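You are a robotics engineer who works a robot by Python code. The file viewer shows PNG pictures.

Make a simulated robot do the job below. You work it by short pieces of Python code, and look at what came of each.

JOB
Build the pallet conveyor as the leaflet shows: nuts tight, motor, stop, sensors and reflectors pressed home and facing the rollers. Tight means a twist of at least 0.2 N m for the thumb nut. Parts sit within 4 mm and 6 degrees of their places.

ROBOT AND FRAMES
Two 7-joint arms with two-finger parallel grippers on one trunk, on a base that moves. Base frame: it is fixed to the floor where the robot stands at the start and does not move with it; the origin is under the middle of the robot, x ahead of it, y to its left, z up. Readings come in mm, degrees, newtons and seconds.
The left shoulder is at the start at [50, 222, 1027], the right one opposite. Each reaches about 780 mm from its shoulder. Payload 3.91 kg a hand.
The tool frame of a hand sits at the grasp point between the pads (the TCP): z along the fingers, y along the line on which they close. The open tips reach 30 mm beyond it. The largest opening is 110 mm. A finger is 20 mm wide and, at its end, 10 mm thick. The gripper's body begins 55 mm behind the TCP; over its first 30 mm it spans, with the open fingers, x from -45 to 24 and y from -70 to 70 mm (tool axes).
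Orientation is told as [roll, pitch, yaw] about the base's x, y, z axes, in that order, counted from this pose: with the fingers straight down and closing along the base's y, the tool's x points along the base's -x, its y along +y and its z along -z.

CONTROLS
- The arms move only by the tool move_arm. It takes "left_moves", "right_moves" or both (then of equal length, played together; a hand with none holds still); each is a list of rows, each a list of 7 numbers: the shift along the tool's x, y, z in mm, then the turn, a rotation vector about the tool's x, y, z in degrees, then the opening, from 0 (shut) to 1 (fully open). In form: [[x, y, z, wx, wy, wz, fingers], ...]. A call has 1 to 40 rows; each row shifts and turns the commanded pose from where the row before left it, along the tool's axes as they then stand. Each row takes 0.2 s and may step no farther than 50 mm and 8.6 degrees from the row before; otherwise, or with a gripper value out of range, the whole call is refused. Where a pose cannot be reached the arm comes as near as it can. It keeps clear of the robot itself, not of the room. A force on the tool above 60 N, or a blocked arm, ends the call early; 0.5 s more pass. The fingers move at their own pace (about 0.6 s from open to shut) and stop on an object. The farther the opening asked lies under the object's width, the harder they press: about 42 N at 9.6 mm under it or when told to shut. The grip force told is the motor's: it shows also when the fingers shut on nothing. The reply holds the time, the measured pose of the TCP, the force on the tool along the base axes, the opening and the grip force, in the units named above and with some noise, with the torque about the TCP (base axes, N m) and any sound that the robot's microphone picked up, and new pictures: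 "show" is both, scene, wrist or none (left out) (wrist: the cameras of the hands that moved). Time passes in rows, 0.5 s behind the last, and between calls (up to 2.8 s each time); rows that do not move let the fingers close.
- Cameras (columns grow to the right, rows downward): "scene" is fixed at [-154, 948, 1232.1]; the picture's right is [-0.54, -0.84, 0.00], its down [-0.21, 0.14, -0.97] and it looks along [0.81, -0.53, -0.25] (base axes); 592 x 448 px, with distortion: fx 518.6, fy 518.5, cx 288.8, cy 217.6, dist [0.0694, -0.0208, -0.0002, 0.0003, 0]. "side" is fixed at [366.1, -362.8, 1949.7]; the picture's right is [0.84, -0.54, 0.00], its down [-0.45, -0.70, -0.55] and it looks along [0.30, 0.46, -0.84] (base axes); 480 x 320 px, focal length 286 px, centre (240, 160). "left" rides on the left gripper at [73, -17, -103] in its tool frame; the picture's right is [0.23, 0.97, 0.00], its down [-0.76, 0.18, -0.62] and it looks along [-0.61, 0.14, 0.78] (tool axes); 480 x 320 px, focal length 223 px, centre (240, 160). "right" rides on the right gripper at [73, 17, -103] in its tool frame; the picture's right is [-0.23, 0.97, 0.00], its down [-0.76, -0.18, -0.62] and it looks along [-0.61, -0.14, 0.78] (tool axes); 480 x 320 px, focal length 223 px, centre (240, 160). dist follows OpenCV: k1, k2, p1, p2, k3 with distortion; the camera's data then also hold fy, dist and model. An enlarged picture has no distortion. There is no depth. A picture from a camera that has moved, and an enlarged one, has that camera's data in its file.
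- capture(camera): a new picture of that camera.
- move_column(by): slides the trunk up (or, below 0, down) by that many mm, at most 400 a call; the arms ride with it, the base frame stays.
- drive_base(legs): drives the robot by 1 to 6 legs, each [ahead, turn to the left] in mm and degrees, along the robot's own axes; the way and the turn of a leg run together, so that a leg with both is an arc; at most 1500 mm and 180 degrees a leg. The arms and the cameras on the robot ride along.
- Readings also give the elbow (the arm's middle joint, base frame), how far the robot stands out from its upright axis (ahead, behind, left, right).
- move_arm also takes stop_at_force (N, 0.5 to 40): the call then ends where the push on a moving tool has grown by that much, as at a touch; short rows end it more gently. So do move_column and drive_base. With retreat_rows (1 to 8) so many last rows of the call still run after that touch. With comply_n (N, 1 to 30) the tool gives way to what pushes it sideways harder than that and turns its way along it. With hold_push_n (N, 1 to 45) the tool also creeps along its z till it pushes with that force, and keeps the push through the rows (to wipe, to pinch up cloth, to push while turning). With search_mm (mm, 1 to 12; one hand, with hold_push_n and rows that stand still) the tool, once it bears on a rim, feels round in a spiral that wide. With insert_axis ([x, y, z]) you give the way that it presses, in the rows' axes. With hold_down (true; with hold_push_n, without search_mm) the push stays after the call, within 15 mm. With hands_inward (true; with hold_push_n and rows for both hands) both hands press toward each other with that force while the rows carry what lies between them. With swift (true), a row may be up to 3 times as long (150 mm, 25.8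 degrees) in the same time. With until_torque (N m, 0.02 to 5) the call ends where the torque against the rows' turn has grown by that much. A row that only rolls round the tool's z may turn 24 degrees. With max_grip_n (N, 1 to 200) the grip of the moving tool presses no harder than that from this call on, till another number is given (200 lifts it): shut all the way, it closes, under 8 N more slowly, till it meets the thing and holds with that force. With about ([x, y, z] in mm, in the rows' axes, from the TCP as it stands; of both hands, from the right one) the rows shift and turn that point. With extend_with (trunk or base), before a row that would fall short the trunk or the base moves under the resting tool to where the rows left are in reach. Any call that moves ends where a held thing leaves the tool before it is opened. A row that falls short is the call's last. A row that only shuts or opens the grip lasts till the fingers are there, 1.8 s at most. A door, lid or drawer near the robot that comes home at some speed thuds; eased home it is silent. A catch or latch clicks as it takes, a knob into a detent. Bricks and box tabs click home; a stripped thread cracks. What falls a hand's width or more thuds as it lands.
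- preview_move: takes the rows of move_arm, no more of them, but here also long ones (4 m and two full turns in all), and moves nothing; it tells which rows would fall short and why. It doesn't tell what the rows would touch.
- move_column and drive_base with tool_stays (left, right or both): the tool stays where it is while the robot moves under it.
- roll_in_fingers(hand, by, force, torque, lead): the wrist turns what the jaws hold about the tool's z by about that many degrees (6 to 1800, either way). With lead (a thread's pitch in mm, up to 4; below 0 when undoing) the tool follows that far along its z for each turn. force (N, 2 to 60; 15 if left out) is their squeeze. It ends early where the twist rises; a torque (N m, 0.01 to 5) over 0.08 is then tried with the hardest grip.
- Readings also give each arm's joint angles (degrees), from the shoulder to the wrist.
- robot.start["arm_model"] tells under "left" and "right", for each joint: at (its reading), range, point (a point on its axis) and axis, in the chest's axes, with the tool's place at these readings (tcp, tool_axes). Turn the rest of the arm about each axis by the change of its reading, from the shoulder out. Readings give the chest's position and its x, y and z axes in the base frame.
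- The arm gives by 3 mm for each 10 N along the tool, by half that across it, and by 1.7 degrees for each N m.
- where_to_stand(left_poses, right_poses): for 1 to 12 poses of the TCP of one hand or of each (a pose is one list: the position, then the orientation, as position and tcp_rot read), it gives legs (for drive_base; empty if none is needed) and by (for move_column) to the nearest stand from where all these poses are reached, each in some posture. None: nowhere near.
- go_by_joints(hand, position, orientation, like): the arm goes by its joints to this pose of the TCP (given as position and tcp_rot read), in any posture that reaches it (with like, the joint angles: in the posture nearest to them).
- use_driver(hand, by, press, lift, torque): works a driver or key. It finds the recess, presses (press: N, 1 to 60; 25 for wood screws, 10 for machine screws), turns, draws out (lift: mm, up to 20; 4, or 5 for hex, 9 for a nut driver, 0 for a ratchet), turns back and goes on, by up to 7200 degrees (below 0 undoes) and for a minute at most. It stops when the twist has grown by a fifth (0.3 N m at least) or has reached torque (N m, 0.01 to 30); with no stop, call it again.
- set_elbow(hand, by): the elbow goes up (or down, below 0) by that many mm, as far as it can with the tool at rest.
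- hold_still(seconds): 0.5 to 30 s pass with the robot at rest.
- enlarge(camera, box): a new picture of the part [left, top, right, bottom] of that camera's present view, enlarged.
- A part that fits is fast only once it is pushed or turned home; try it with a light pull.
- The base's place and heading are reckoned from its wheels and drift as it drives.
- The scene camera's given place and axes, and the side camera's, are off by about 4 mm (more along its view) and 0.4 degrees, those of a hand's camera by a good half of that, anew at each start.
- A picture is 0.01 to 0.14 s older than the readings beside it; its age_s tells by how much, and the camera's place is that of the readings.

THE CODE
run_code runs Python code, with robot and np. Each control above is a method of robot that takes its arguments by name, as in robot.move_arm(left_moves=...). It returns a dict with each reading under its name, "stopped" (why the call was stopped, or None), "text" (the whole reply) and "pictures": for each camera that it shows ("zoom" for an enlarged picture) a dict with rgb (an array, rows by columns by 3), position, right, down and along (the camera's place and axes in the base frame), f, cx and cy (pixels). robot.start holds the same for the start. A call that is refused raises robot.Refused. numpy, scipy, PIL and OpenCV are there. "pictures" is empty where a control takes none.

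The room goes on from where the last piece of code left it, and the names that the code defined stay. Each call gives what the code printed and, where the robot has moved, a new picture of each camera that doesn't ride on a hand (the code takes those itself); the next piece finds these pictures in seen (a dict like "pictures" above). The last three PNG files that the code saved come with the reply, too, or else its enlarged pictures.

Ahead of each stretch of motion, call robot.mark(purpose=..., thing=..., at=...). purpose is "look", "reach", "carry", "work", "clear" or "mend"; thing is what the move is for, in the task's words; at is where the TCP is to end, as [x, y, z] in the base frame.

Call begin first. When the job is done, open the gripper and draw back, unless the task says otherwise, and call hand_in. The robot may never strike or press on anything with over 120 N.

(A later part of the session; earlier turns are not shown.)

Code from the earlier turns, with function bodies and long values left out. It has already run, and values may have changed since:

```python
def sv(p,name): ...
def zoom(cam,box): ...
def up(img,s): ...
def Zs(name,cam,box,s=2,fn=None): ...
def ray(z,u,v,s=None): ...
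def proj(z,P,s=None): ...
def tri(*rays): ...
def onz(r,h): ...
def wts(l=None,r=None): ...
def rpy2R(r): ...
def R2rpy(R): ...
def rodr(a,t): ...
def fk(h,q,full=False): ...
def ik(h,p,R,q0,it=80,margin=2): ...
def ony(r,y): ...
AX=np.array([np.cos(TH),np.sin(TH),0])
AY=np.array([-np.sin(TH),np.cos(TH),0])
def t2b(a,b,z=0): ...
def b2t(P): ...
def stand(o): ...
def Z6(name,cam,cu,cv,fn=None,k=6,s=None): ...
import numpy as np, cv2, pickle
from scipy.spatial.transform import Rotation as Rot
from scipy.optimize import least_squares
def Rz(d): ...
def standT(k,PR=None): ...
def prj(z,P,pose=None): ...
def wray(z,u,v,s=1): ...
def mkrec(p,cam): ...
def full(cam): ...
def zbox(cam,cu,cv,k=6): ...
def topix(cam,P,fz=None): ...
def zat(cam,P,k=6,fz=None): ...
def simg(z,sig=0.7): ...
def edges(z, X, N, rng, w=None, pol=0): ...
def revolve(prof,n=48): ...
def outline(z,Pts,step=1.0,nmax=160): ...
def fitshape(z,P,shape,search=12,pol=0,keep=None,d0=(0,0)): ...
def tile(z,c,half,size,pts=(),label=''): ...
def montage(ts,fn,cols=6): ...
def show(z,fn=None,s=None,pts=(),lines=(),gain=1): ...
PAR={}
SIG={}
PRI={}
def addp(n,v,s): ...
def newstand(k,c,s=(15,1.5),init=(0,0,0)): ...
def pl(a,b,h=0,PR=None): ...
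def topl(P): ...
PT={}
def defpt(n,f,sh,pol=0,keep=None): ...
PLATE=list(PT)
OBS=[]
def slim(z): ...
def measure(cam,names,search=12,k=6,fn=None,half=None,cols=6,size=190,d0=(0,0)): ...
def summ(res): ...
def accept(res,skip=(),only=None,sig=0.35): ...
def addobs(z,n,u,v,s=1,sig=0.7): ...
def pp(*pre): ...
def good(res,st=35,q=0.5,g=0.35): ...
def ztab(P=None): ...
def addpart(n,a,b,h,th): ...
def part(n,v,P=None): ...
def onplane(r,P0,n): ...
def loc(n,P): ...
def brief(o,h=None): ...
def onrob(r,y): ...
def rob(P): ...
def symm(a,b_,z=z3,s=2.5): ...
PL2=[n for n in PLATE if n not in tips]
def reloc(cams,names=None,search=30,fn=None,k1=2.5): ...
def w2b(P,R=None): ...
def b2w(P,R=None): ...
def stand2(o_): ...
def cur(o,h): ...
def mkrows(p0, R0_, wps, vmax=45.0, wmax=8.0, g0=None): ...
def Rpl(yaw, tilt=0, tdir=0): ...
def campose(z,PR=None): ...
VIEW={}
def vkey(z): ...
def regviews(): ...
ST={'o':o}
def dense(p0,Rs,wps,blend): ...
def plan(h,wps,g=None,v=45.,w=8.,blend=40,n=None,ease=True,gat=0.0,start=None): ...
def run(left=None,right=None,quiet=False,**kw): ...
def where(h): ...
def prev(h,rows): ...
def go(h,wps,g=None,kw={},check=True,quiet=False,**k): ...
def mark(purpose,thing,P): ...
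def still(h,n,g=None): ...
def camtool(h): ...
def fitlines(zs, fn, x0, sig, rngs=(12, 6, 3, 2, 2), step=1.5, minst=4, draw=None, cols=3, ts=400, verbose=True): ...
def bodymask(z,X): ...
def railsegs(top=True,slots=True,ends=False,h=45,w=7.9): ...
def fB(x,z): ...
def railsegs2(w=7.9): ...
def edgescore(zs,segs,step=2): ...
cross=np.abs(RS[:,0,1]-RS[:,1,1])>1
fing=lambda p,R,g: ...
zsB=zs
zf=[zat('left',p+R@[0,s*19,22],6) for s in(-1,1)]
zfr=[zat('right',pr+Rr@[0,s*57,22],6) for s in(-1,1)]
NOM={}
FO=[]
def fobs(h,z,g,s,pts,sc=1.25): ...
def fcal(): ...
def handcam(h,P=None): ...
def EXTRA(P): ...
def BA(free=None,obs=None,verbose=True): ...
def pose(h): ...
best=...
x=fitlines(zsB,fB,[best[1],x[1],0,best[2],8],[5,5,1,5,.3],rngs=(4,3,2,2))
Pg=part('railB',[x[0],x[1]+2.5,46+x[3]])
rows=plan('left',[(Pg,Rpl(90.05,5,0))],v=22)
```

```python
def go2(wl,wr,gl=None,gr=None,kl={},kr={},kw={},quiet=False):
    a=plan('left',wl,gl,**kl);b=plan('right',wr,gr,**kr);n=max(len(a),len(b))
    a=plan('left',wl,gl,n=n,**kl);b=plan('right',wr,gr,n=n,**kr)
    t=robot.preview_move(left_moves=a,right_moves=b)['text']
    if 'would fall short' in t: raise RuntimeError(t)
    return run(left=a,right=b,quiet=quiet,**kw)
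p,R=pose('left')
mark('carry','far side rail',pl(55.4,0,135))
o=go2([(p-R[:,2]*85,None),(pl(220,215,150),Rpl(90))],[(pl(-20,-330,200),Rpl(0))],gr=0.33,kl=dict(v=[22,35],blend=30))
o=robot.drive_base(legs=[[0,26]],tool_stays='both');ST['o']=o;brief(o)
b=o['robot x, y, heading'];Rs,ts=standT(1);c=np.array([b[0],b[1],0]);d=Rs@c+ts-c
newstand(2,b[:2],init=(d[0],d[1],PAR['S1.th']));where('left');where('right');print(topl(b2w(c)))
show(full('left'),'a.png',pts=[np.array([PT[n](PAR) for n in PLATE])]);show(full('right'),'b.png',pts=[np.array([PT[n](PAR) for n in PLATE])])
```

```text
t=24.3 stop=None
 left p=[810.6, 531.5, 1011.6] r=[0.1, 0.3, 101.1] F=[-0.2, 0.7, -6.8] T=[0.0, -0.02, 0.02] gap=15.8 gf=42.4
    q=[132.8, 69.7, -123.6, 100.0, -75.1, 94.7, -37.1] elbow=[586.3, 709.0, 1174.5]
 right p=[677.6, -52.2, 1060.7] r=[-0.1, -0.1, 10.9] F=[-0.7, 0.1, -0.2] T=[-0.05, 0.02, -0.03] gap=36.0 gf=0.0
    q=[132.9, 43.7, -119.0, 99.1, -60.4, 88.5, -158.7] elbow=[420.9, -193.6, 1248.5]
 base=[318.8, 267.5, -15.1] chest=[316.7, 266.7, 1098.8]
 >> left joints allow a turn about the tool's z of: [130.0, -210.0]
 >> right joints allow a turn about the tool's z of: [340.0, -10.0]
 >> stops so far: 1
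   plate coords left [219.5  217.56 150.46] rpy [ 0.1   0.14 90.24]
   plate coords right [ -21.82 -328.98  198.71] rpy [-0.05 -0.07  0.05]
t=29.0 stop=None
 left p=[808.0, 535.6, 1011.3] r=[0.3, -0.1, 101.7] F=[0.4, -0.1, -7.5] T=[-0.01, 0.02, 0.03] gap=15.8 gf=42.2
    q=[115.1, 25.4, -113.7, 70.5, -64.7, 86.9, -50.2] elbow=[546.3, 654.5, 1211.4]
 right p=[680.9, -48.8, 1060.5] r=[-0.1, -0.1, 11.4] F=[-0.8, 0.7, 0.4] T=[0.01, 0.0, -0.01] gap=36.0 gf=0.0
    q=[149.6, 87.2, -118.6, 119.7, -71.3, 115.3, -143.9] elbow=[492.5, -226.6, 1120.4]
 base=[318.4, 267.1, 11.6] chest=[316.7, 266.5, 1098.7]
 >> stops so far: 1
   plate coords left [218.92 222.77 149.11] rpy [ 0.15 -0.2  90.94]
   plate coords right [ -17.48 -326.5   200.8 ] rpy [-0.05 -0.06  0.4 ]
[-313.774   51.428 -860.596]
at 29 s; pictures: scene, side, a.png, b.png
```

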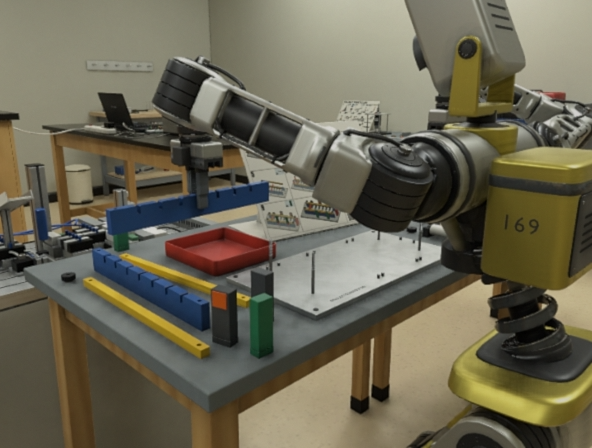

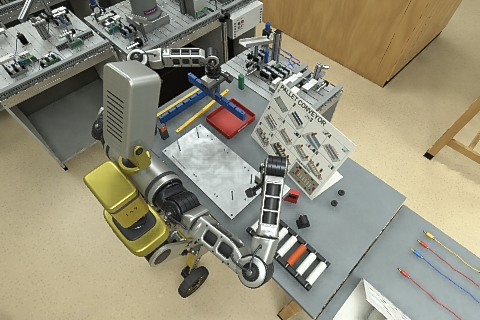

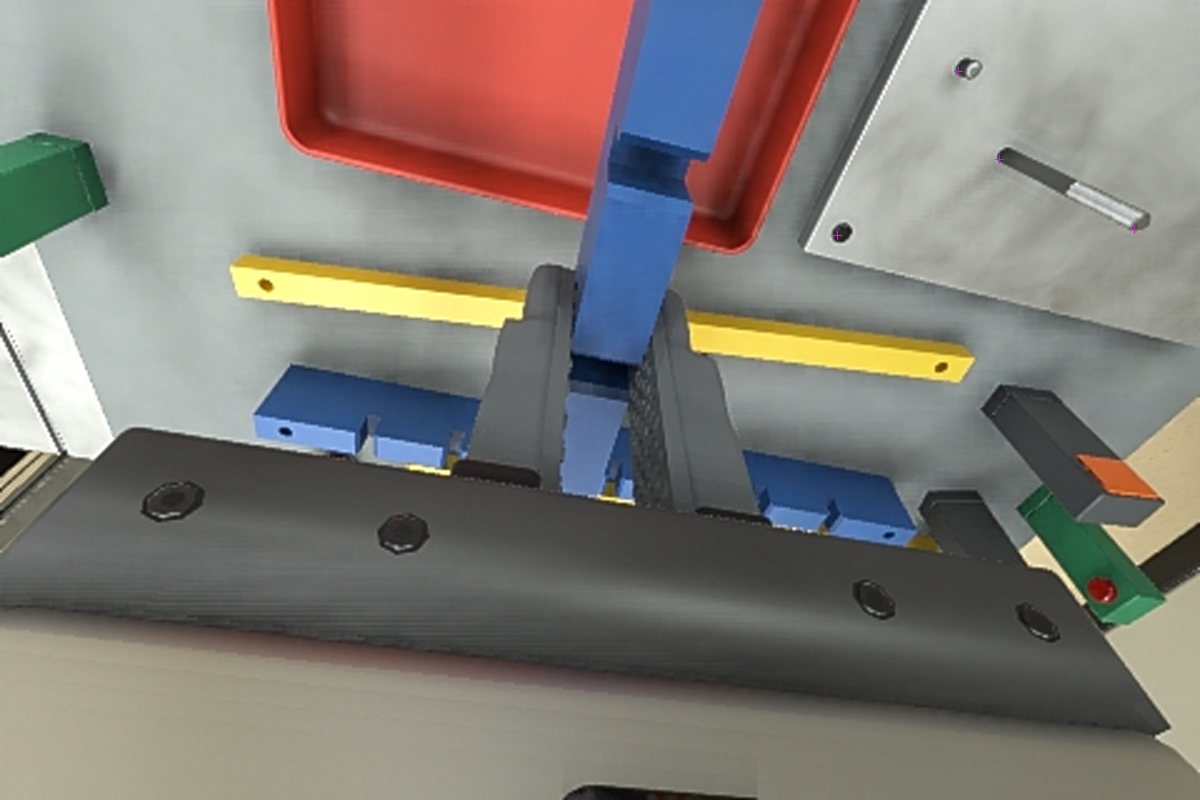

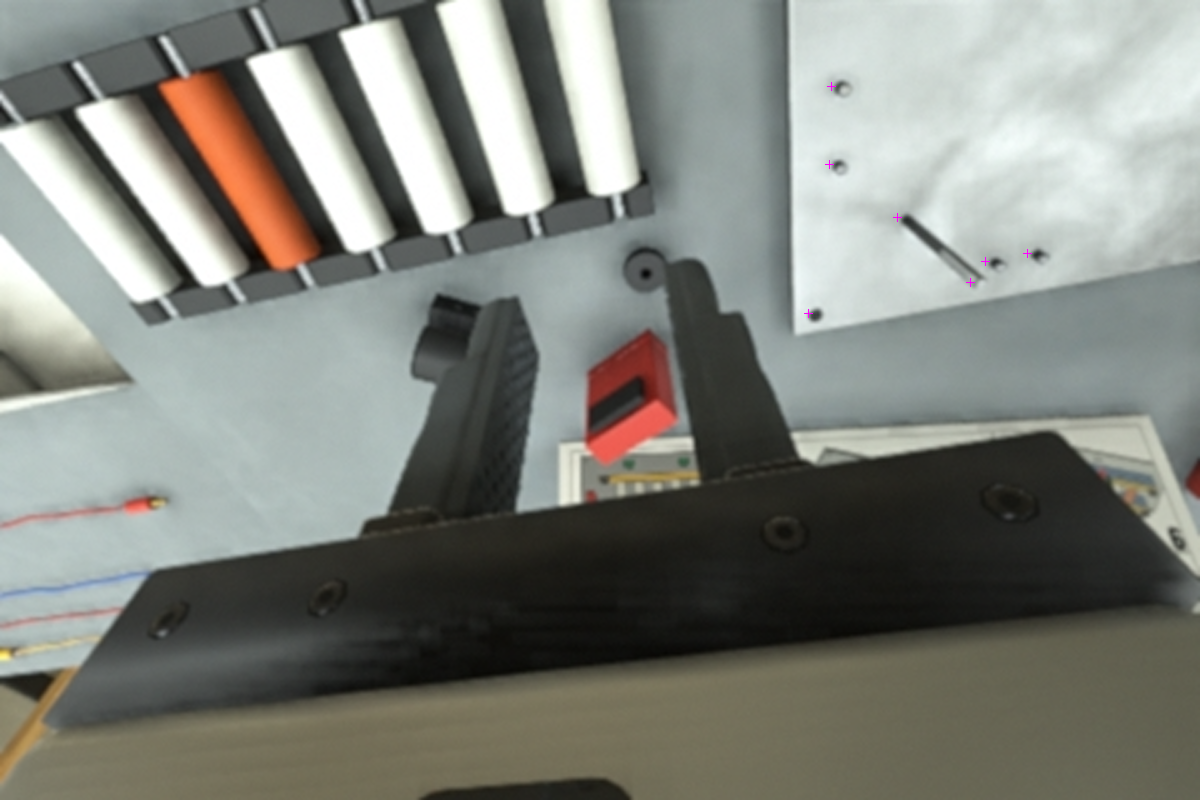

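```python
def fix(cam,names=None,search=25,fn=None,keep=True,st=25,verbose=True):
    # visual fix of one hand camera's present pose; returns the view name
    names=names or PL2
    z0=full(cam)
    if vkey(z0) not in VIEW:
        v='V%d'%len(VIEW);VIEW[vkey(z0)]=v
        for a in 'xyz':addp(v+'.t'+a,0,1.5);addp(v+'.r'+a,0,0.15)
    v=VIEW[vkey(z0)]
    def vis(n):
        X=prj(z0,PT[n](PAR)[None]);p,R=campose(z0);return ((PT[n](PAR)-p)@R)[2]>10 and not bodymask(z0,X)[0]
    names=[n for n in names if vis(n)]
    def mk(r,ok,sig): return [dict(z=slim(r[n]['z']),n=n,uv=r[n]['uv'],sig=np.hypot(sig,0.08/r[n]['mmpp']),vid=r[n]['vid'],mmpp=r[n]['mmpp']) for n in ok]
    if search>8:
        r=measure(cam,names,int(search/2),k=3);ok=good(r,st=st,q=0.45,g=0.6)
        if ok:
            D=np.array([r[n]['d']*r[n]['mmpp'] for n in ok]);md=D[np.argmin([np.linalg.norm(D-d,axis=1).clip(0,3).sum() for d in D])];ok=[n for n,d in zip(ok,D) if np.linalg.norm(d-md)<3]
            BA([v+'.'],mk(r,ok,.5),verbose=False)
    r=measure(cam,names,8,fn=fn);ok=good(r,st=st,q=0.5,g=0.3);ob=mk(r,ok,.35)
    if not ob: print('no features');return None
    BA([v+'.'],ob,verbose=False)
    ob=[o_ for o_ in ob if np.linalg.norm(o_['r'])*o_['mmpp']<0.4];BA([v+'.'],ob,verbose=verbose)
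    if verbose:print(cam,[o_['n'] for o_ in ob]);pp(v+'.')
    if keep:OBS.extend(ob)
    return v
fix('left',PL2+['railAp','railAm','barBp','barBm'],fn='a.png');fix('right',fn='b.png')
BA(verbose=3);pp('left','right','S','pl');
for v in VIEW.values():print(v,np.round([PAR[v+'.'+a+b] for a in 'tr' for b in 'xyz'],2))
def tpose(h):
    # true tool pose from the (visually fixed) camera
    p,R=campose(full(h));t,Rc=handcam(h);Rt=R@Rc.T;return p-Rt@t,Rt
def T6(x): return np.array(x[:3]),Rot.from_rotvec(x[3:6],degrees=True).as_matrix()
RT=np.diag([-1.,1,-1])
def inhand(h,segs,x0,sig,zs=None,pts=None,draw=None,rngs=(14,8,4,2,2),k=4,**kw):
    # part frame: x=-tool x, z=-tool z ; returns 6-vector (tool axes)
    p,R=tpose(h)
    if zs is None: zs=[zat(h,p+R@np.array(q,float),k) for q in pts]
    def fn(x,z):
        t,Rr=T6(x);S=segs(x) if callable(segs) else segs;return (S@(Rr@RT).T+t)@R.T+p
    return fitlines(zs,fn,x0,sig,rngs=rngs,draw=draw,cols=2,ts=600,**kw),zs,fn
RS8=railsegs2(8.0);RSh=RS8-[0,0,45]
side=np.array([[[-110,-8,-45],[-25,-8,-45]]],float)
RSh=np.vstack([RSh[(RSh[:,:,0].min(1)<30)&(RSh[:,:,0].max(1)>-100)],side])
xr,zs,fn=inhand('left',RSh,[0,0,1,0,0,0],[3,1,3,.5,1,1],pts=[(60,0,0),(35,0,0),(5,0,0)],draw='c.png')
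```

```text
view (14, 'left') n 6 med mm 0.03 worst bFL 0.10
left ['scrFL', 'bFL', 'ma', 'railAp', 'barBp', 'barBm']
V4.tx=-0.90(0.38) V4.rx=0.08(0.08) V4.ty=0.29(0.40) V4.ry=-0.17(0.06) V4.tz=1.53(0.10) V4.rz=0.32(0.02)
view (16, 'right') n 6 med mm 0.04 worst scrFR 0.09
right ['scrFR', 'bFR', 's2a', 'sta', 's2b', 'stb']
V5.tx=-3.24(0.41) V5.rx=0.06(0.11) V5.ty=-1.02(0.70) V5.ry=-0.18(0.07) V5.tz=0.58(0.45) V5.rz=0.13(0.06)
view (12, 'left') n 5 med mm 0.04 worst railBp 0.05
view (14, 'left') n 6 med mm 0.03 worst bFL 0.08
view (16, 'right') n 6 med mm 0.02 worst scrFR 0.07
left.tx=-0.10(0.26) left.rx=0.09(0.09) left.ty=-0.09(0.51) left.ry=-0.14(0.10) left.tz=2.55(1.33) left.rz=-0.00(0.10)
right.tx=0.90(0.33) right.rx=0.11(0.11) right.ty=-0.60(0.50) right.ry=-0.11(0.11) right.tz=2.91(0.76) right.rz=-0.12(0.08)
S0.x=-0.00(0.01) S0.y=-0.00(0.01) S0.z=0.03(0.29) S0.th=0.00(0.00) S1.x=5.20(1.68) S1.y=-2.20(1.76) S1.z=0.03(0.29) S1.th=0.88(0.14) S2.x=5.33(1.78) S2.y=-1.76(1.80) S2.z=-0.04(0.29) S2.th=0.64(0.14)
pl.x=641.55(1.31) pl.y=278.44(1.27) pl.z=861.18(1.33) pl.th=11.72(0.11)
V0 [ 0.6  -0.38 -0.07 -0.01  0.04 -0.02]
V1 [-0.72  0.69 -0.53 -0.01  0.04  0.01]
V2 [ 0.02  1.05 -0.15 -0.02 -0.07 -0.07]
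V3 [-0.33 -0.52 -0.29  0.01 -0.02 -0.04]
V4 [-0.55  1.42  1.34  0.02 -0.03  0.1 ]
V5 [-1.98 -0.23  0.9   0.02 -0.04 -0.02]
fit [-1.03 -0.21  0.74  0.01  0.69 -0.12] sd [0.07 0.04 0.13 0.06 0.22 0.06] n 224 inl 0.87 med mm 0.020
at 29 s; pictures: a.png, b.png, c.png
```

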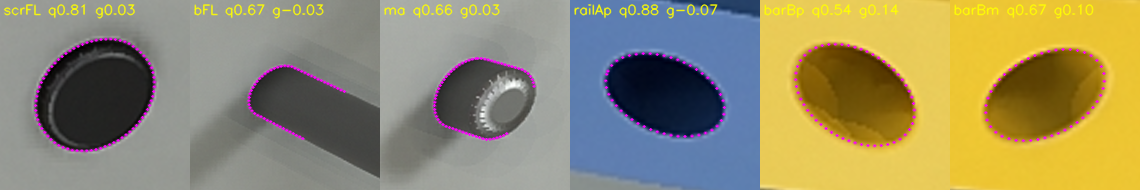

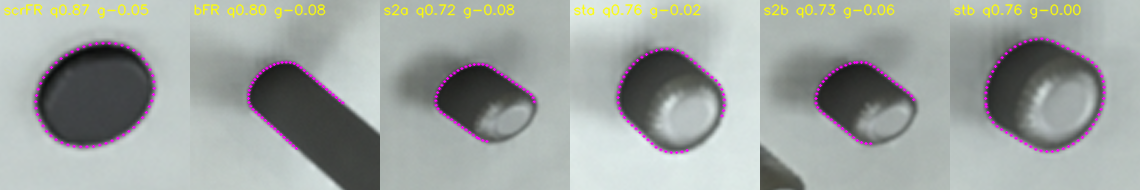

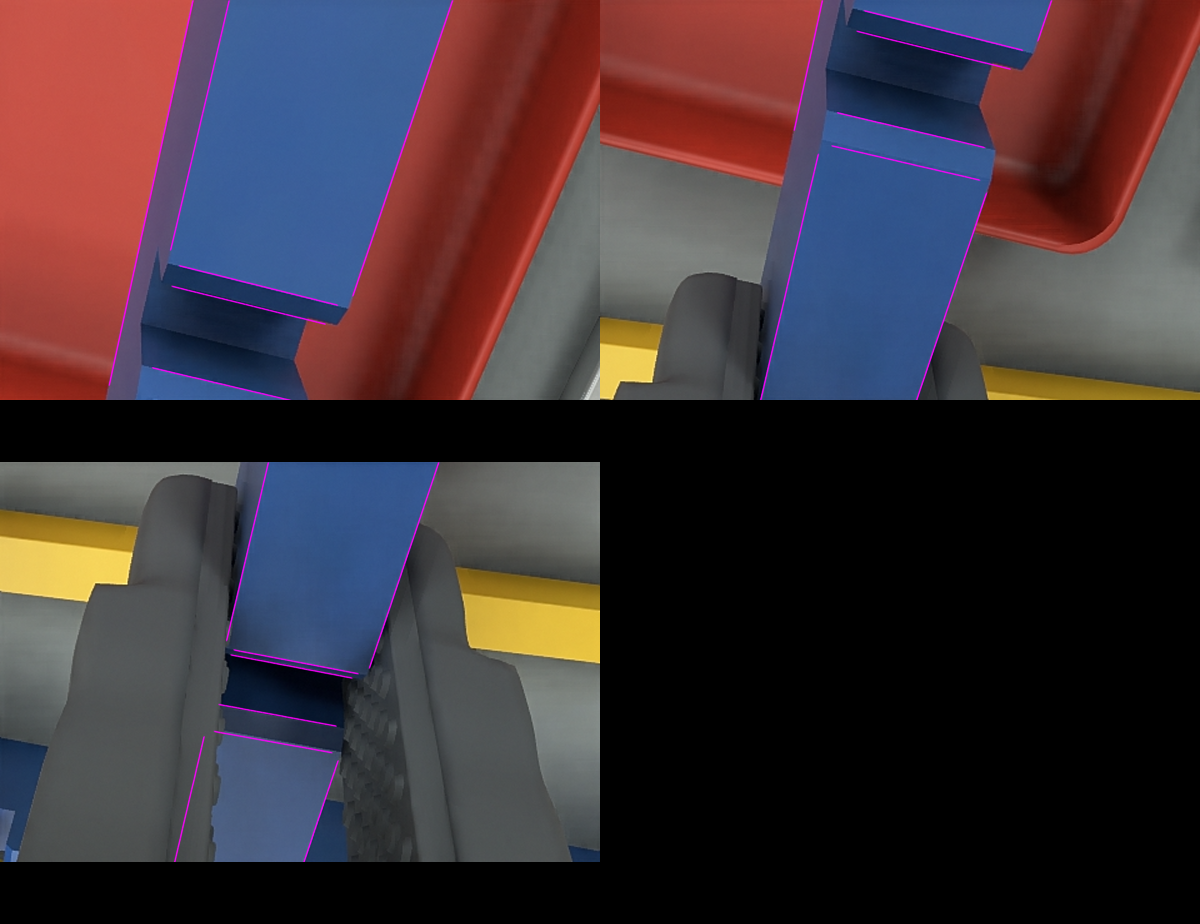

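```python
def toolfor(x,Pt,Rt):
    # tool pose that puts the held part's frame at Pt,Rt
    t,Rr=T6(x);R=Rt@(Rr@RT).T;return Pt-R@t,R
def rel(h,P,R):
    # target given in true world -> target in reading space, from the present visual fix
    pt,Rt=tpose(h);pr,Rr=pose(h);D=Rr@Rt.T
    return pr+D@(np.asarray(P)-pt),D@R
Rrail=Rz(PAR['pl.th']+90)
P,R=rel('left',*toolfor(xr,pl(PAR['g.sa'],0,77.5+45+8),Rrail))
mark('carry','far side rail',P-[0,0,85])
o=go('left',[(P+[0,0,14]+25*AX+30*AY,R),(P,None)],v=[40,20],blend=25)
fix('left',fn='a.png')
show(full('left'),'b.png');show(full('right'),'c.png')
```

```text
t=31.4 stop=None
 left p=[689.4, 283.0, 994.5] r=[0.0, -0.6, 100.7] F=[0.5, -0.4, -7.0] T=[-0.02, 0.01, -0.01] gap=15.8 gf=41.6
    q=[120.2, 2.0, -106.5, 92.0, -59.4, 76.3, -9.2] elbow=[576.4, 538.0, 1244.7]
 base=[318.4, 267.1, 11.6] chest=[316.0, 267.2, 1100.8]
 >> left joints allow a turn about the tool's z of: [170.0, -210.0]
 >> stops so far: 1
   plate coords left [ 52.95  -5.88 133.07] rpy [ 0.12 -0.66 89.68]
view (18, 'left') n 4 med mm 0.01 worst s1a 0.01
left ['s1a', 'r1a', 's1b', 'r1b']
V6.tx=-0.09(0.62) V6.rx=-0.00(0.13) V6.ty=-0.46(0.60) V6.ry=-0.05(0.12) V6.tz=2.51(0.29) V6.rz=-0.00(0.05)
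at 31 s; pictures: scene, side, a.png, b.png, c.png
```

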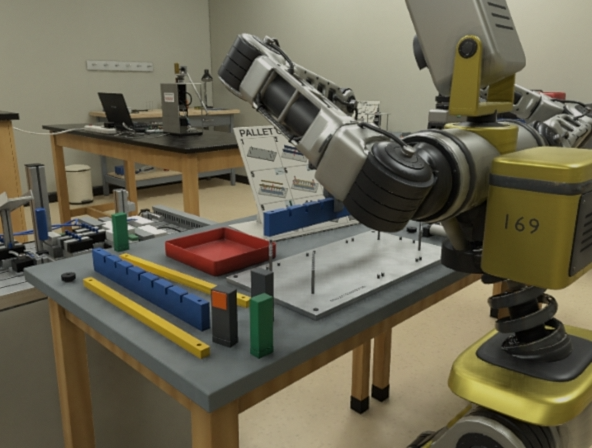

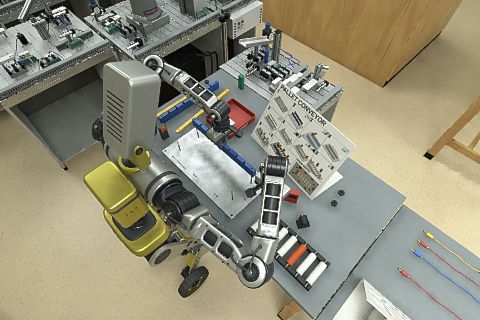

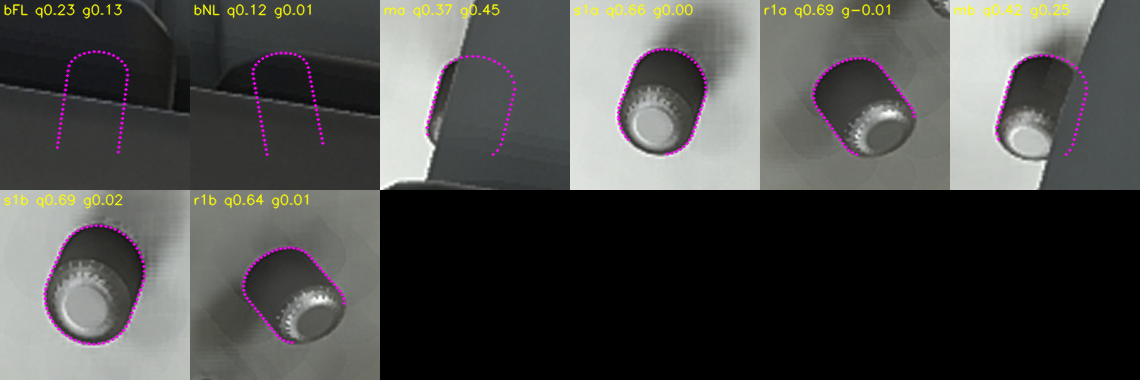

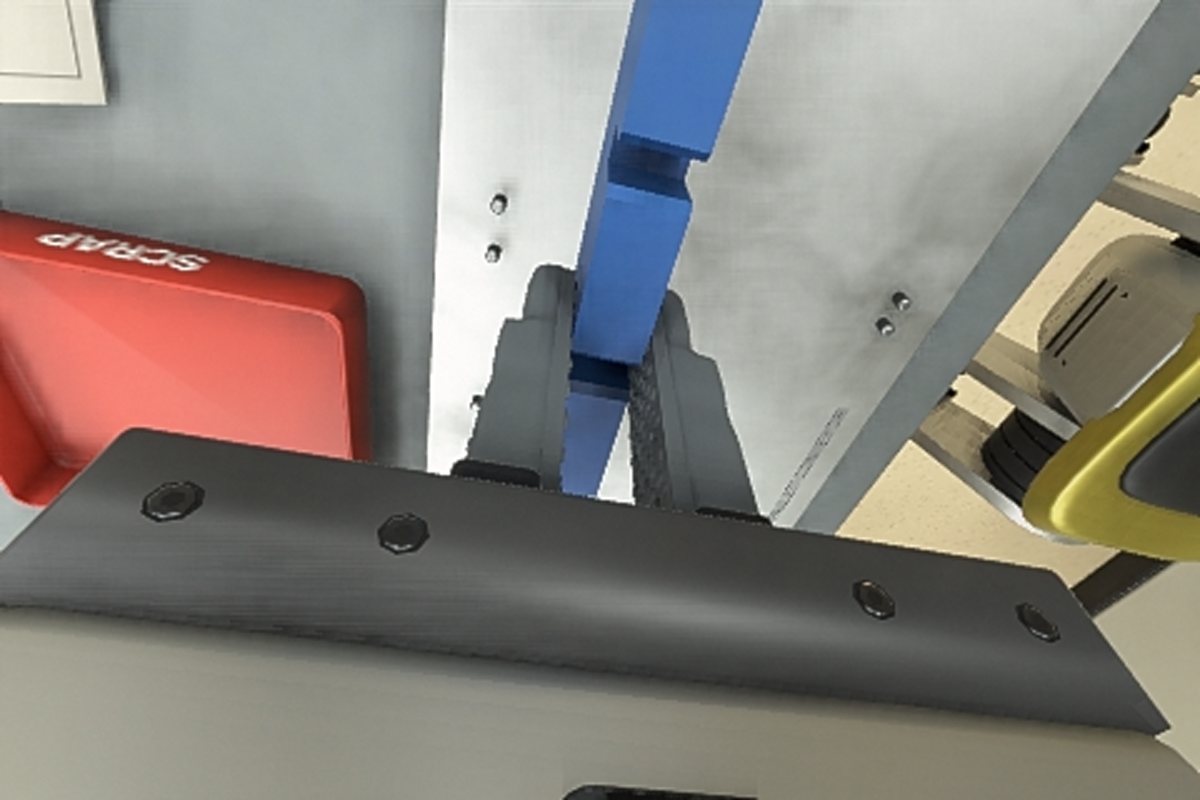

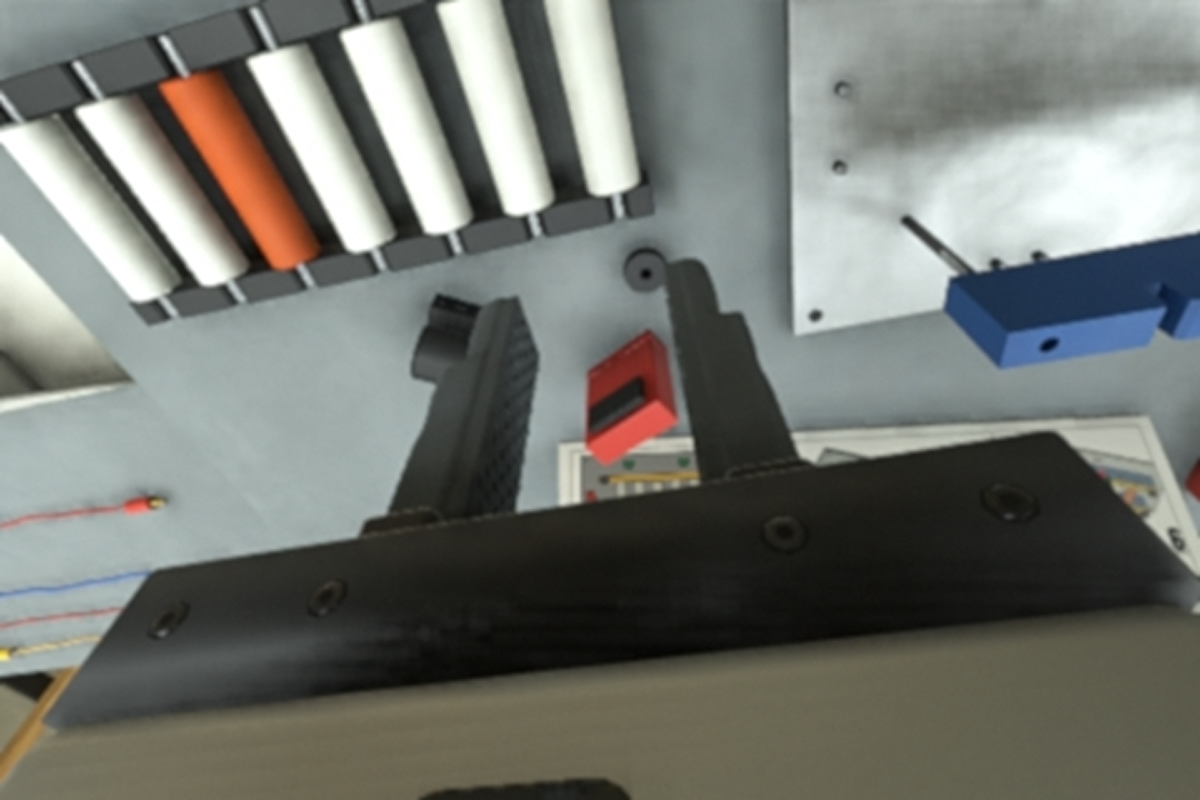

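```python
def boxmodel(x0,x1,y0,y1,z0,z1,m=1.0):
    S=[];N=[];lo=[x0,y0,z0];hi=[x1,y1,z1]
    for a in range(3):
        b,c=[k for k in range(3) if k!=a]
        for sb in(0,1):
            for sc in(0,1):
                A=np.zeros(3);A[b]=(lo,hi)[sb][b];A[c]=(lo,hi)[sc][c];B=A.copy();A[a]=lo[a]+m;B[a]=hi[a]-m
                n1=np.zeros(3);n2=np.zeros(3);n1[b]=2*sb-1;n2[c]=2*sc-1;S.append([A,B]);N.append([n1,n2])
    return np.array(S),np.array(N)
def circ(c,r,n=20):
    a=np.arange(n+1)*2*np.pi/n;P=np.array(c)+np.stack([r*np.cos(a),r*np.sin(a),0*a],1)/np.cos(np.pi/n)**.67;S=np.stack([P[:-1],P[1:]],1)
    return S,np.tile([[0,0,1.],[0,0,1]],(n,1,1))
def cat(*ms): return np.vstack([m[0] for m in ms]),np.vstack([m[1] for m in ms])
def railmodel():
    S,N=boxmodel(-191.1,191.1,-8,8,-45,0);k=~((np.abs(S[:,1,0]-S[:,0,0])>100)&(S[:,0,2]==0));S,N=S[k],N[k]
    T_=railsegs2(8.0)-[0,0,45];return cat((S,N),(T_,np.tile([[0,0,1.],[0,0,1]],(len(T_),1,1))),circ([176.1,0,0],3.35),circ([-176.1,0,0],3.35))
RAIL=railmodel()
BAR=cat(boxmodel(-191,191,-8,8,-13.5,0),circ([176.1,0,0],3.55),circ([-176.1,0,0],3.55))
def fitmodel(M,zs,P0,R0_,sig,x0=None,rngs=(10,5,3,2,2),draw=None,cols=3,ts=400,occl=None,**kw):
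    S,N=M;vis={}
    for z in zs:
        c=R0_.T@(campose(z)[0]-P0);d=c-S.mean(1);d/=np.linalg.norm(d,axis=1)[:,None]
        v=(np.einsum('nij,nj->ni',N,d)>0.02).any(1)
        if occl is not None:v&=~occl(z,S)
        vis[id(z)]=v
    def fn(x,z):
        t,Rr=T6(x);return (S[vis[id(z)]]@Rr.T+t)@R0_.T+P0
    x=fitlines(zs,fn,np.zeros(6) if x0 is None else x0,sig,rngs=rngs,draw=draw,cols=cols,ts=ts,**kw)
    t,Rr=T6(x);return P0+R0_@t,R0_@Rr
def heldpose(h,x):
    p,R=tpose(h);t,Rr=T6(x);return p+R@t,R@Rr@RT
def heldx(h,P,Rp):
    p,R=tpose(h);return np.r_[R.T@(P-p),Rot.from_matrix(R.T@Rp@RT).as_rotvec(degrees=True)]
def holes(P,R,h,sa):
    for s in(1,-1):
        q=topl(P+R@[s*176.1,0,-h]);print('  hole bottom at',np.round(q,2),'offset from stud',np.round(q[:2]-[sa*PAR['g.sa'],np.sign(q[1])*PAR['g.sb']],2))
    print('  tilt',np.round(Rot.from_matrix(Rz(-PAR['pl.th'])@R).as_euler('xyz',degrees=True),2))
P,R=heldpose('left',xr);holes(P,R,45,1)
fix('right',search=0,keep=False,verbose=False)
zs=[zat('scene',P+R@[170,0,-20]),zat('side',P+R@[165,0,-20]),zat('side',P+R@[-90,0,-20]),zat('right',P+R@[-178,0,-20],4),zat('left',P+R@[-55,0,0],4),zat('left',P+R@[-15,0,0],4)]
P,R=fitmodel(RAIL,zs,P,R,[2,2,2,1,1,1],draw='a.png',cols=2,ts=600);holes(P,R,45,1);print(heldx('left',P,R))
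```

```text
hole bottom at [ 53.75 172.5   85.05] offset from stud [-1.48 -3.22]
  hole bottom at [  52.33 -179.7    85.15] offset from stud [-2.9  -3.97]
  tilt [ 0.08  0.02 89.77]
fit [ 0.1   0.11 -0.1  -0.11 -0.43 -0.04] sd [0.03 0.03 0.03 0.05 0.02 0.02] n 1988 inl 0.83 med mm 0.147
  hole bottom at [ 53.86 172.94  86.26] offset from stud [-1.37 -2.79]
  hole bottom at [  52.18 -179.25   83.74] offset from stud [-3.05 -3.53]
  tilt [-0.03 -0.41 89.73]
[-1.136 -0.103  0.845  0.115  0.261 -0.079]
at 31 s; pictures: a.png
```

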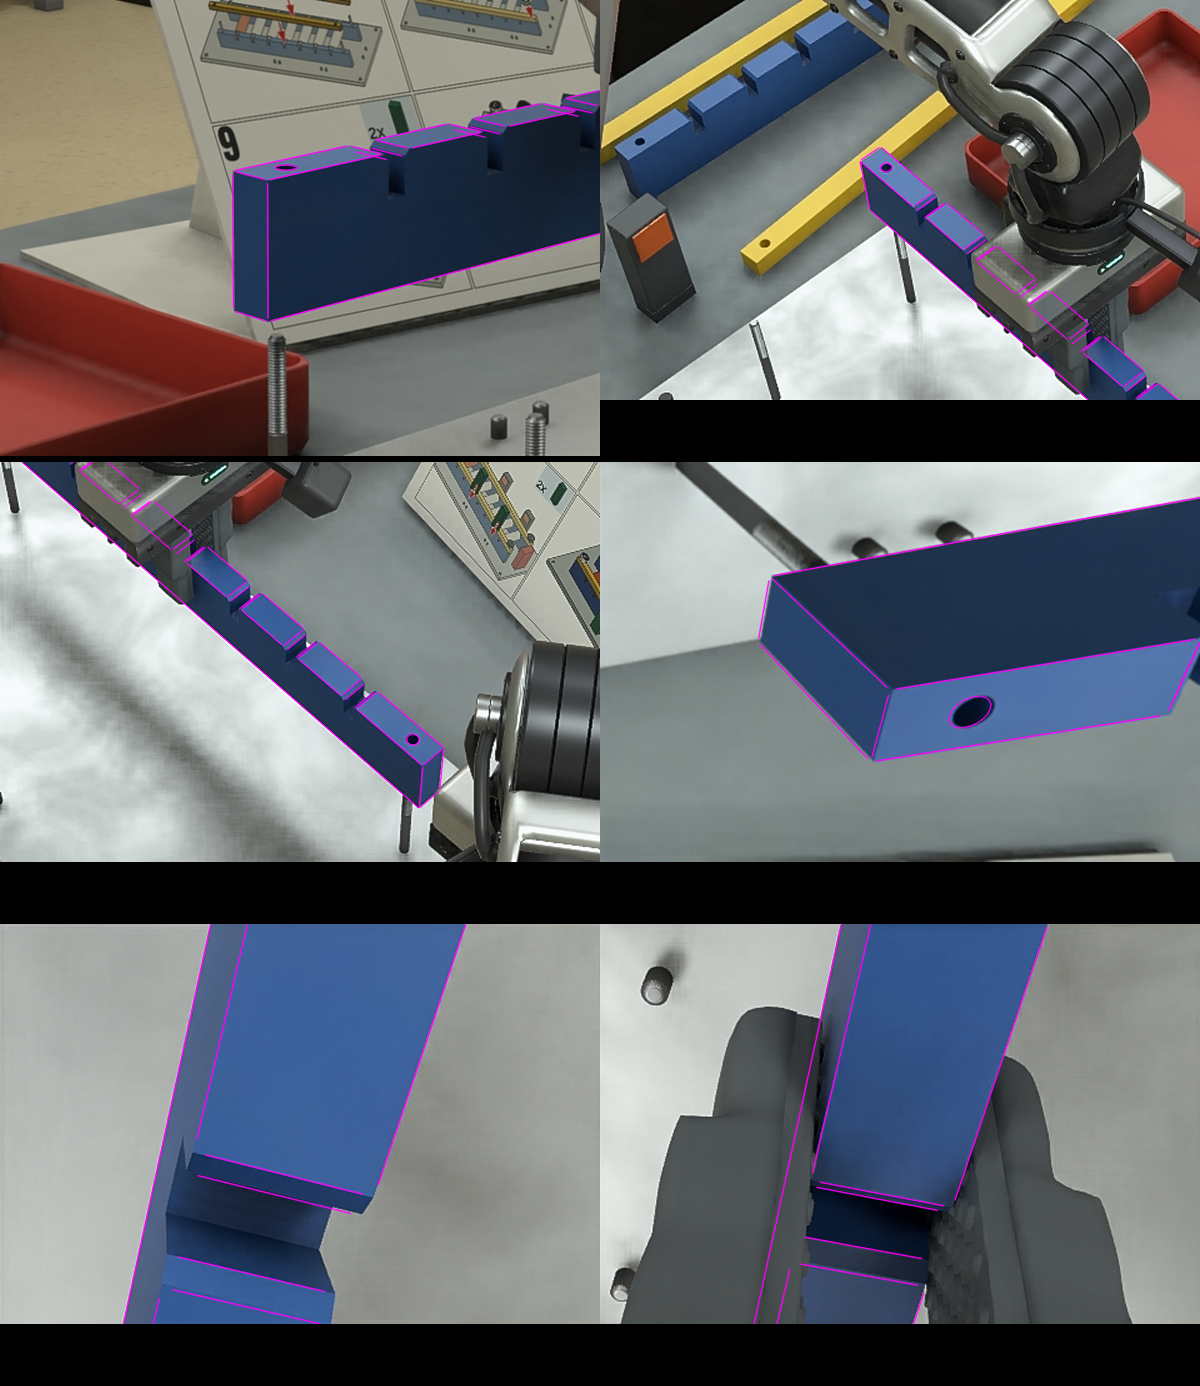

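```python
xr=heldx('left',P,R)
Pc,Rc=rel('left',*toolfor(xr,pl(PAR['g.sa'],0,77.5+45+2.5),Rrail))
o=go('left',[(Pc,Rc)],v=4,kw={})
def railcheck(M,x,sa,hh,draw=None,cams=('scene','side','right','left'),hand=((-55,0,0),(-15,0,0)),names=None):
    fix('left',names,search=8,verbose=False)
    if 'right' in cams: fix('right',search=0,keep=False,verbose=False)
    P,R=heldpose('left',x);zs=[];m=-hh/2
    if 'scene' in cams: zs+=[zat('scene',P+R@[170,0,m])]
    if 'side' in cams: zs+=[zat('side',P+R@[165,0,m]),zat('side',P+R@[-110,0,m])]
    if 'right' in cams: zs+=[zat('right',P+R@[-178,0,m],4)]
    if 'left' in cams: zs+=[zat('left',P+R@np.array(q,float),4) for q in hand]
    P,R=fitmodel(M,zs,P,R,[2,2,2,1,1,1],draw=draw,cols=3,ts=400,rngs=(8,4,3,2,2));holes(P,R,hh,sa);x=heldx('left',P,R);print('  in hand',x);return x,P,R
xr,P,R=railcheck(RAIL,xr,1,45,'a.png')
```

```text
t=32.2 stop=None
 left p=[692.8, 286.1, 989.8] r=[0.1, -0.6, 101.2] F=[0.1, 0.6, -6.1] T=[0.0, -0.02, 0.0] gap=15.8 gf=42.4
    q=[119.7, 2.6, -107.1, 92.2, -59.9, 75.9, -9.3] elbow=[578.3, 541.0, 1242.8]
 base=[318.4, 267.1, 11.6] chest=[316.0, 267.3, 1100.8]
 >> left joints allow a turn about the tool's z of: [170.0, -220.0]
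 >> stops so far: 1
   plate coords left [ 56.07  -0.01 126.74] rpy [ 0.15 -0.55 90.14]
fit [ 0.03  0.05 -0.07 -0.02 -0.06 -0.01] sd [0.03 0.03 0.03 0.06 0.02 0.02] n 1982 inl 0.83 med mm 0.165
  hole bottom at [ 55.94 177.31  81.71] offset from stud [0.71 1.58]
  hole bottom at [  57.01 -174.89   79.6 ] offset from stud [1.79 0.84]
  tilt [ 0.01 -0.34 90.18]
  in hand [-1.169 -0.057  0.913  0.137  0.205 -0.073]
at 32 s; pictures: scene, side, a.png
```

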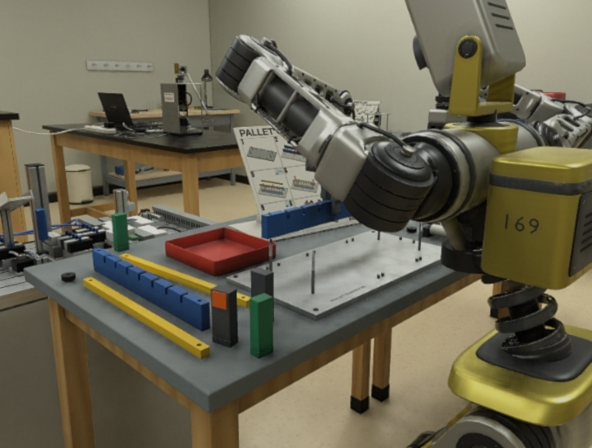

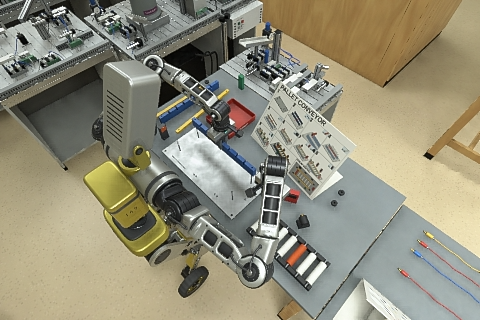

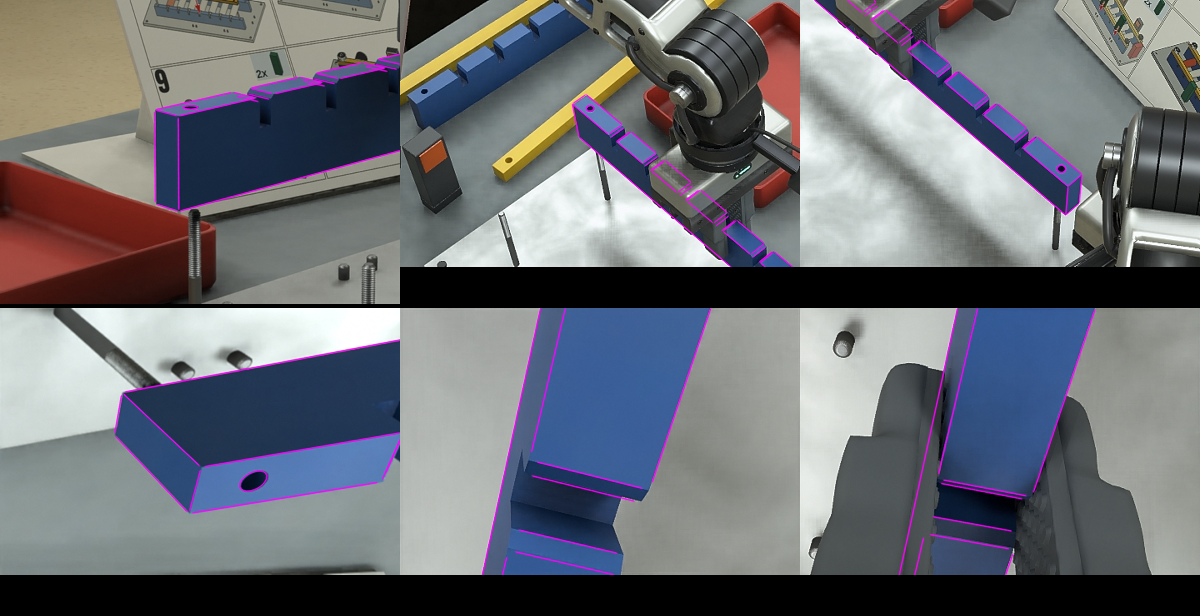

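```python
def allposes(h):
    a=b2w(*cur(ST['o'],h));b=pose(h);c=tpose(h)
    for n,(p,R) in zip(('tcp ','cam ','true'),(a,b,c)):print(n,np.round(topl(p),2),np.round(R2rpy(Rz(-PAR['pl.th'])@R),2))
allposes('left');print(camtool('left'))
print('before tcp',topl(b2w([689.4,283.0,994.5])),'target',topl(Pc),R2rpy(Rz(-PAR['pl.th'])@Rc))
for i in range(3):
    o=robot.hold_still(seconds=0.5);ST['o']=o;fix('left',search=8,verbose=False,keep=False);print(o['time'],o['left_position'],o['chest position'],o['left_joint angles']);allposes('left')
```

```text
tcp  [ 57.22  -1.58 128.58] [ 0.1  -0.6  90.12]
cam  [ 56.07  -0.01 126.74] [ 0.15 -0.55 90.14]
true [ 56.43  -0.24 126.55] [ 0.14 -0.55 90.1 ]
(array([  71.359,  -15.965, -101.181]), array([-32.497, -25.719,  73.805]))
before tcp [ 53.288  -3.971 133.282] target [ 55.188  -2.392 128.072] [ 0.157 -0.25  89.951]
32.7 [692.7, 286.2, 989.8] [316.0, 267.3, 1100.8] [119.7, 2.6, -107.1, 92.2, -59.9, 75.9, -9.2]
tcp  [ 57.14  -1.47 128.58] [ 0.1  -0.6  90.12]
cam  [ 55.98   0.02 126.65] [ 0.15 -0.56 90.14]
true [ 56.38  -0.08 126.49] [ 0.14 -0.56 90.1 ]
33.2 [692.8, 286.2, 989.9] [316.0, 267.3, 1100.8] [119.7, 2.6, -107.1, 92.2, -59.9, 75.9, -9.2]
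tcp  [ 57.24  -1.48 128.68] [ 0.1  -0.6  90.12]
cam  [ 55.99   0.02 126.74] [ 0.14 -0.56 90.14]
true [ 56.39  -0.1  126.57] [ 0.13 -0.56 90.1 ]
33.7 [692.8, 286.2, 989.9] [316.0, 267.3, 1100.8] [119.7, 2.6, -107.1, 92.2, -59.9, 75.9, -9.2]
tcp  [ 57.24  -1.48 128.68] [ 0.1  -0.6  90.12]
cam  [ 56.     0.02 126.74] [ 0.14 -0.56 90.14]
true [ 56.39  -0.11 126.57] [ 0.13 -0.55 90.1 ]
at 34 s; pictures: scene, side, 549_zoom.png, 550_zoom.png, 551_zoom.png
```

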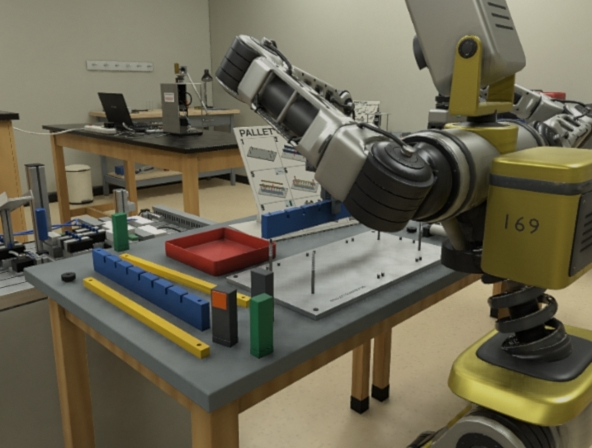

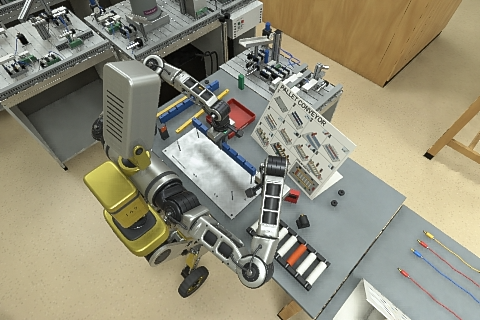

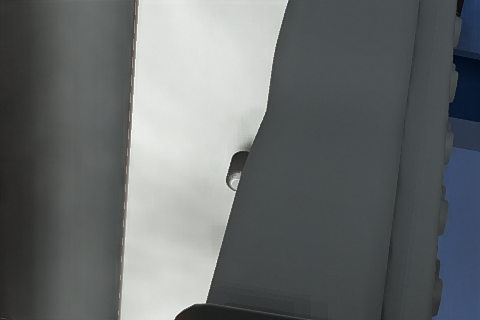

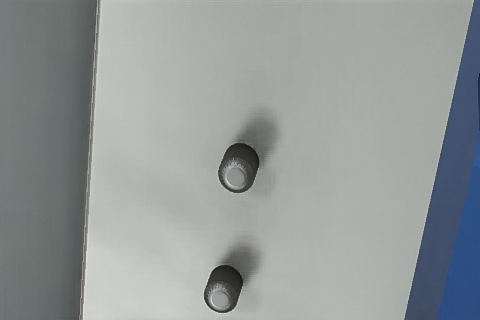

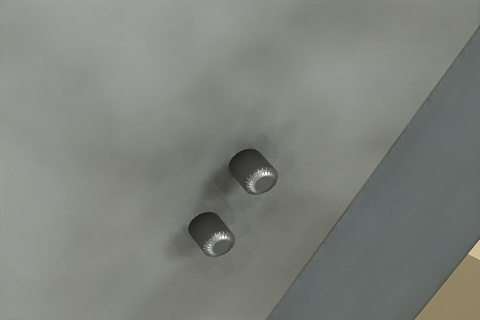

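```python
PRI['g.sb']=176.1;SIG['g.sb']=0.03;BA(verbose=False);pp('g','pl')
def plan_true(h,wps,g=None,**k): return plan(h,wps,g,start=tpose(h),**k)
def got(h,wps,g=None,kw={},quiet=False,extra=[],**k):
    rows=plan_true(h,wps,g,**k)
    if not prev(h,rows): raise RuntimeError('not in reach')
    return run(**{h:rows+extra},quiet=quiet,**kw)
xr,P,R=railcheck(RAIL,xr,1,45)
allposes('left')
Pc,Rc=toolfor(xr,pl(PAR['g.sa'],0,77.5+45+2.0),Rz(PAR['pl.th']+90));print('target',topl(Pc),R2rpy(Rz(-PAR['pl.th'])@Rc))
o=got('left',[(Pc,Rc)],v=1.2,quiet=True)
xr,P,R=railcheck(RAIL,xr,1,45,'a.png');allposes('left')
```

```text
g.sa=55.34(0.05) g.sb=176.10(0.03) g.sh=77.50(0.30) g.ca=105.65(0.06) g.cb=223.40(0.07) g.pa=92.61(0.06) g.mb=135.86(0.08) g.md=16.09(0.06) g.s1=22.64(0.07) g.s2=-113.20(0.07) g.sd=11.07(0.03) g.rd=7.04(0.03) g.tb=-213.30(0.08) g.td=18.12(0.04) g.ra=92.56(0.06) g.pt=11.89(0.13) g.rh=44.90(0.10) g.bh=13.58(0.10) g.rL=191.12(0.13) g.rw=7.83(0.08) g.bL=190.91(0.13) g.bw=7.85(0.07)
pl.x=642.41(1.18) pl.y=278.91(1.22) pl.z=860.41(1.13) pl.th=11.73(0.11)
fit [ 0.32  0.07 -0.68  0.02 -0.01  0.01] sd [0.03 0.03 0.03 0.06 0.02 0.02] n 1989 inl 0.86 med mm 0.137
  hole bottom at [ 56.02 177.35  82.05] offset from stud [0.68 1.25]
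  hole bottom at [  57.12 -174.84   79.88] offset from stud [1.78 1.25]
  tilt [ 0.01 -0.35 90.18]
  in hand [-1.484  0.012  1.597  0.115  0.192 -0.085]
tcp  [ 57.46  -1.56 129.39] [ 0.1  -0.6  90.09]
cam  [ 56.22  -0.06 127.45] [ 0.14 -0.56 90.11]
true [ 56.6   -0.53 127.55] [ 0.13 -0.55 90.09]
target [ 55.357  -1.489 126.092] [ 0.115 -0.192 89.915]
fit [ 0.01 -0.04 -0.01 -0.    0.07 -0.01] sd [0.03 0.03 0.03 0.05 0.02 0.02] n 1997 inl 0.88 med mm 0.120
  hole bottom at [ 55.04 175.36  78.98] offset from stud [-0.31 -0.73]
  hole bottom at [  55.89 -176.82   81.66] offset from stud [ 0.55 -0.73]
  tilt [ 0.04  0.44 90.14]
  in hand [-1.492 -0.026  1.604  0.117  0.261 -0.073]
tcp  [ 55.52  -1.08 128.39] [ 0.3   0.2  90.09]
cam  [ 55.45  -2.61 126.98] [ 0.13  0.2  90.13]
true [ 55.48  -1.88 126.93] [ 0.16  0.18 90.07]
at 34 s; pictures: scene, side, a.png
```

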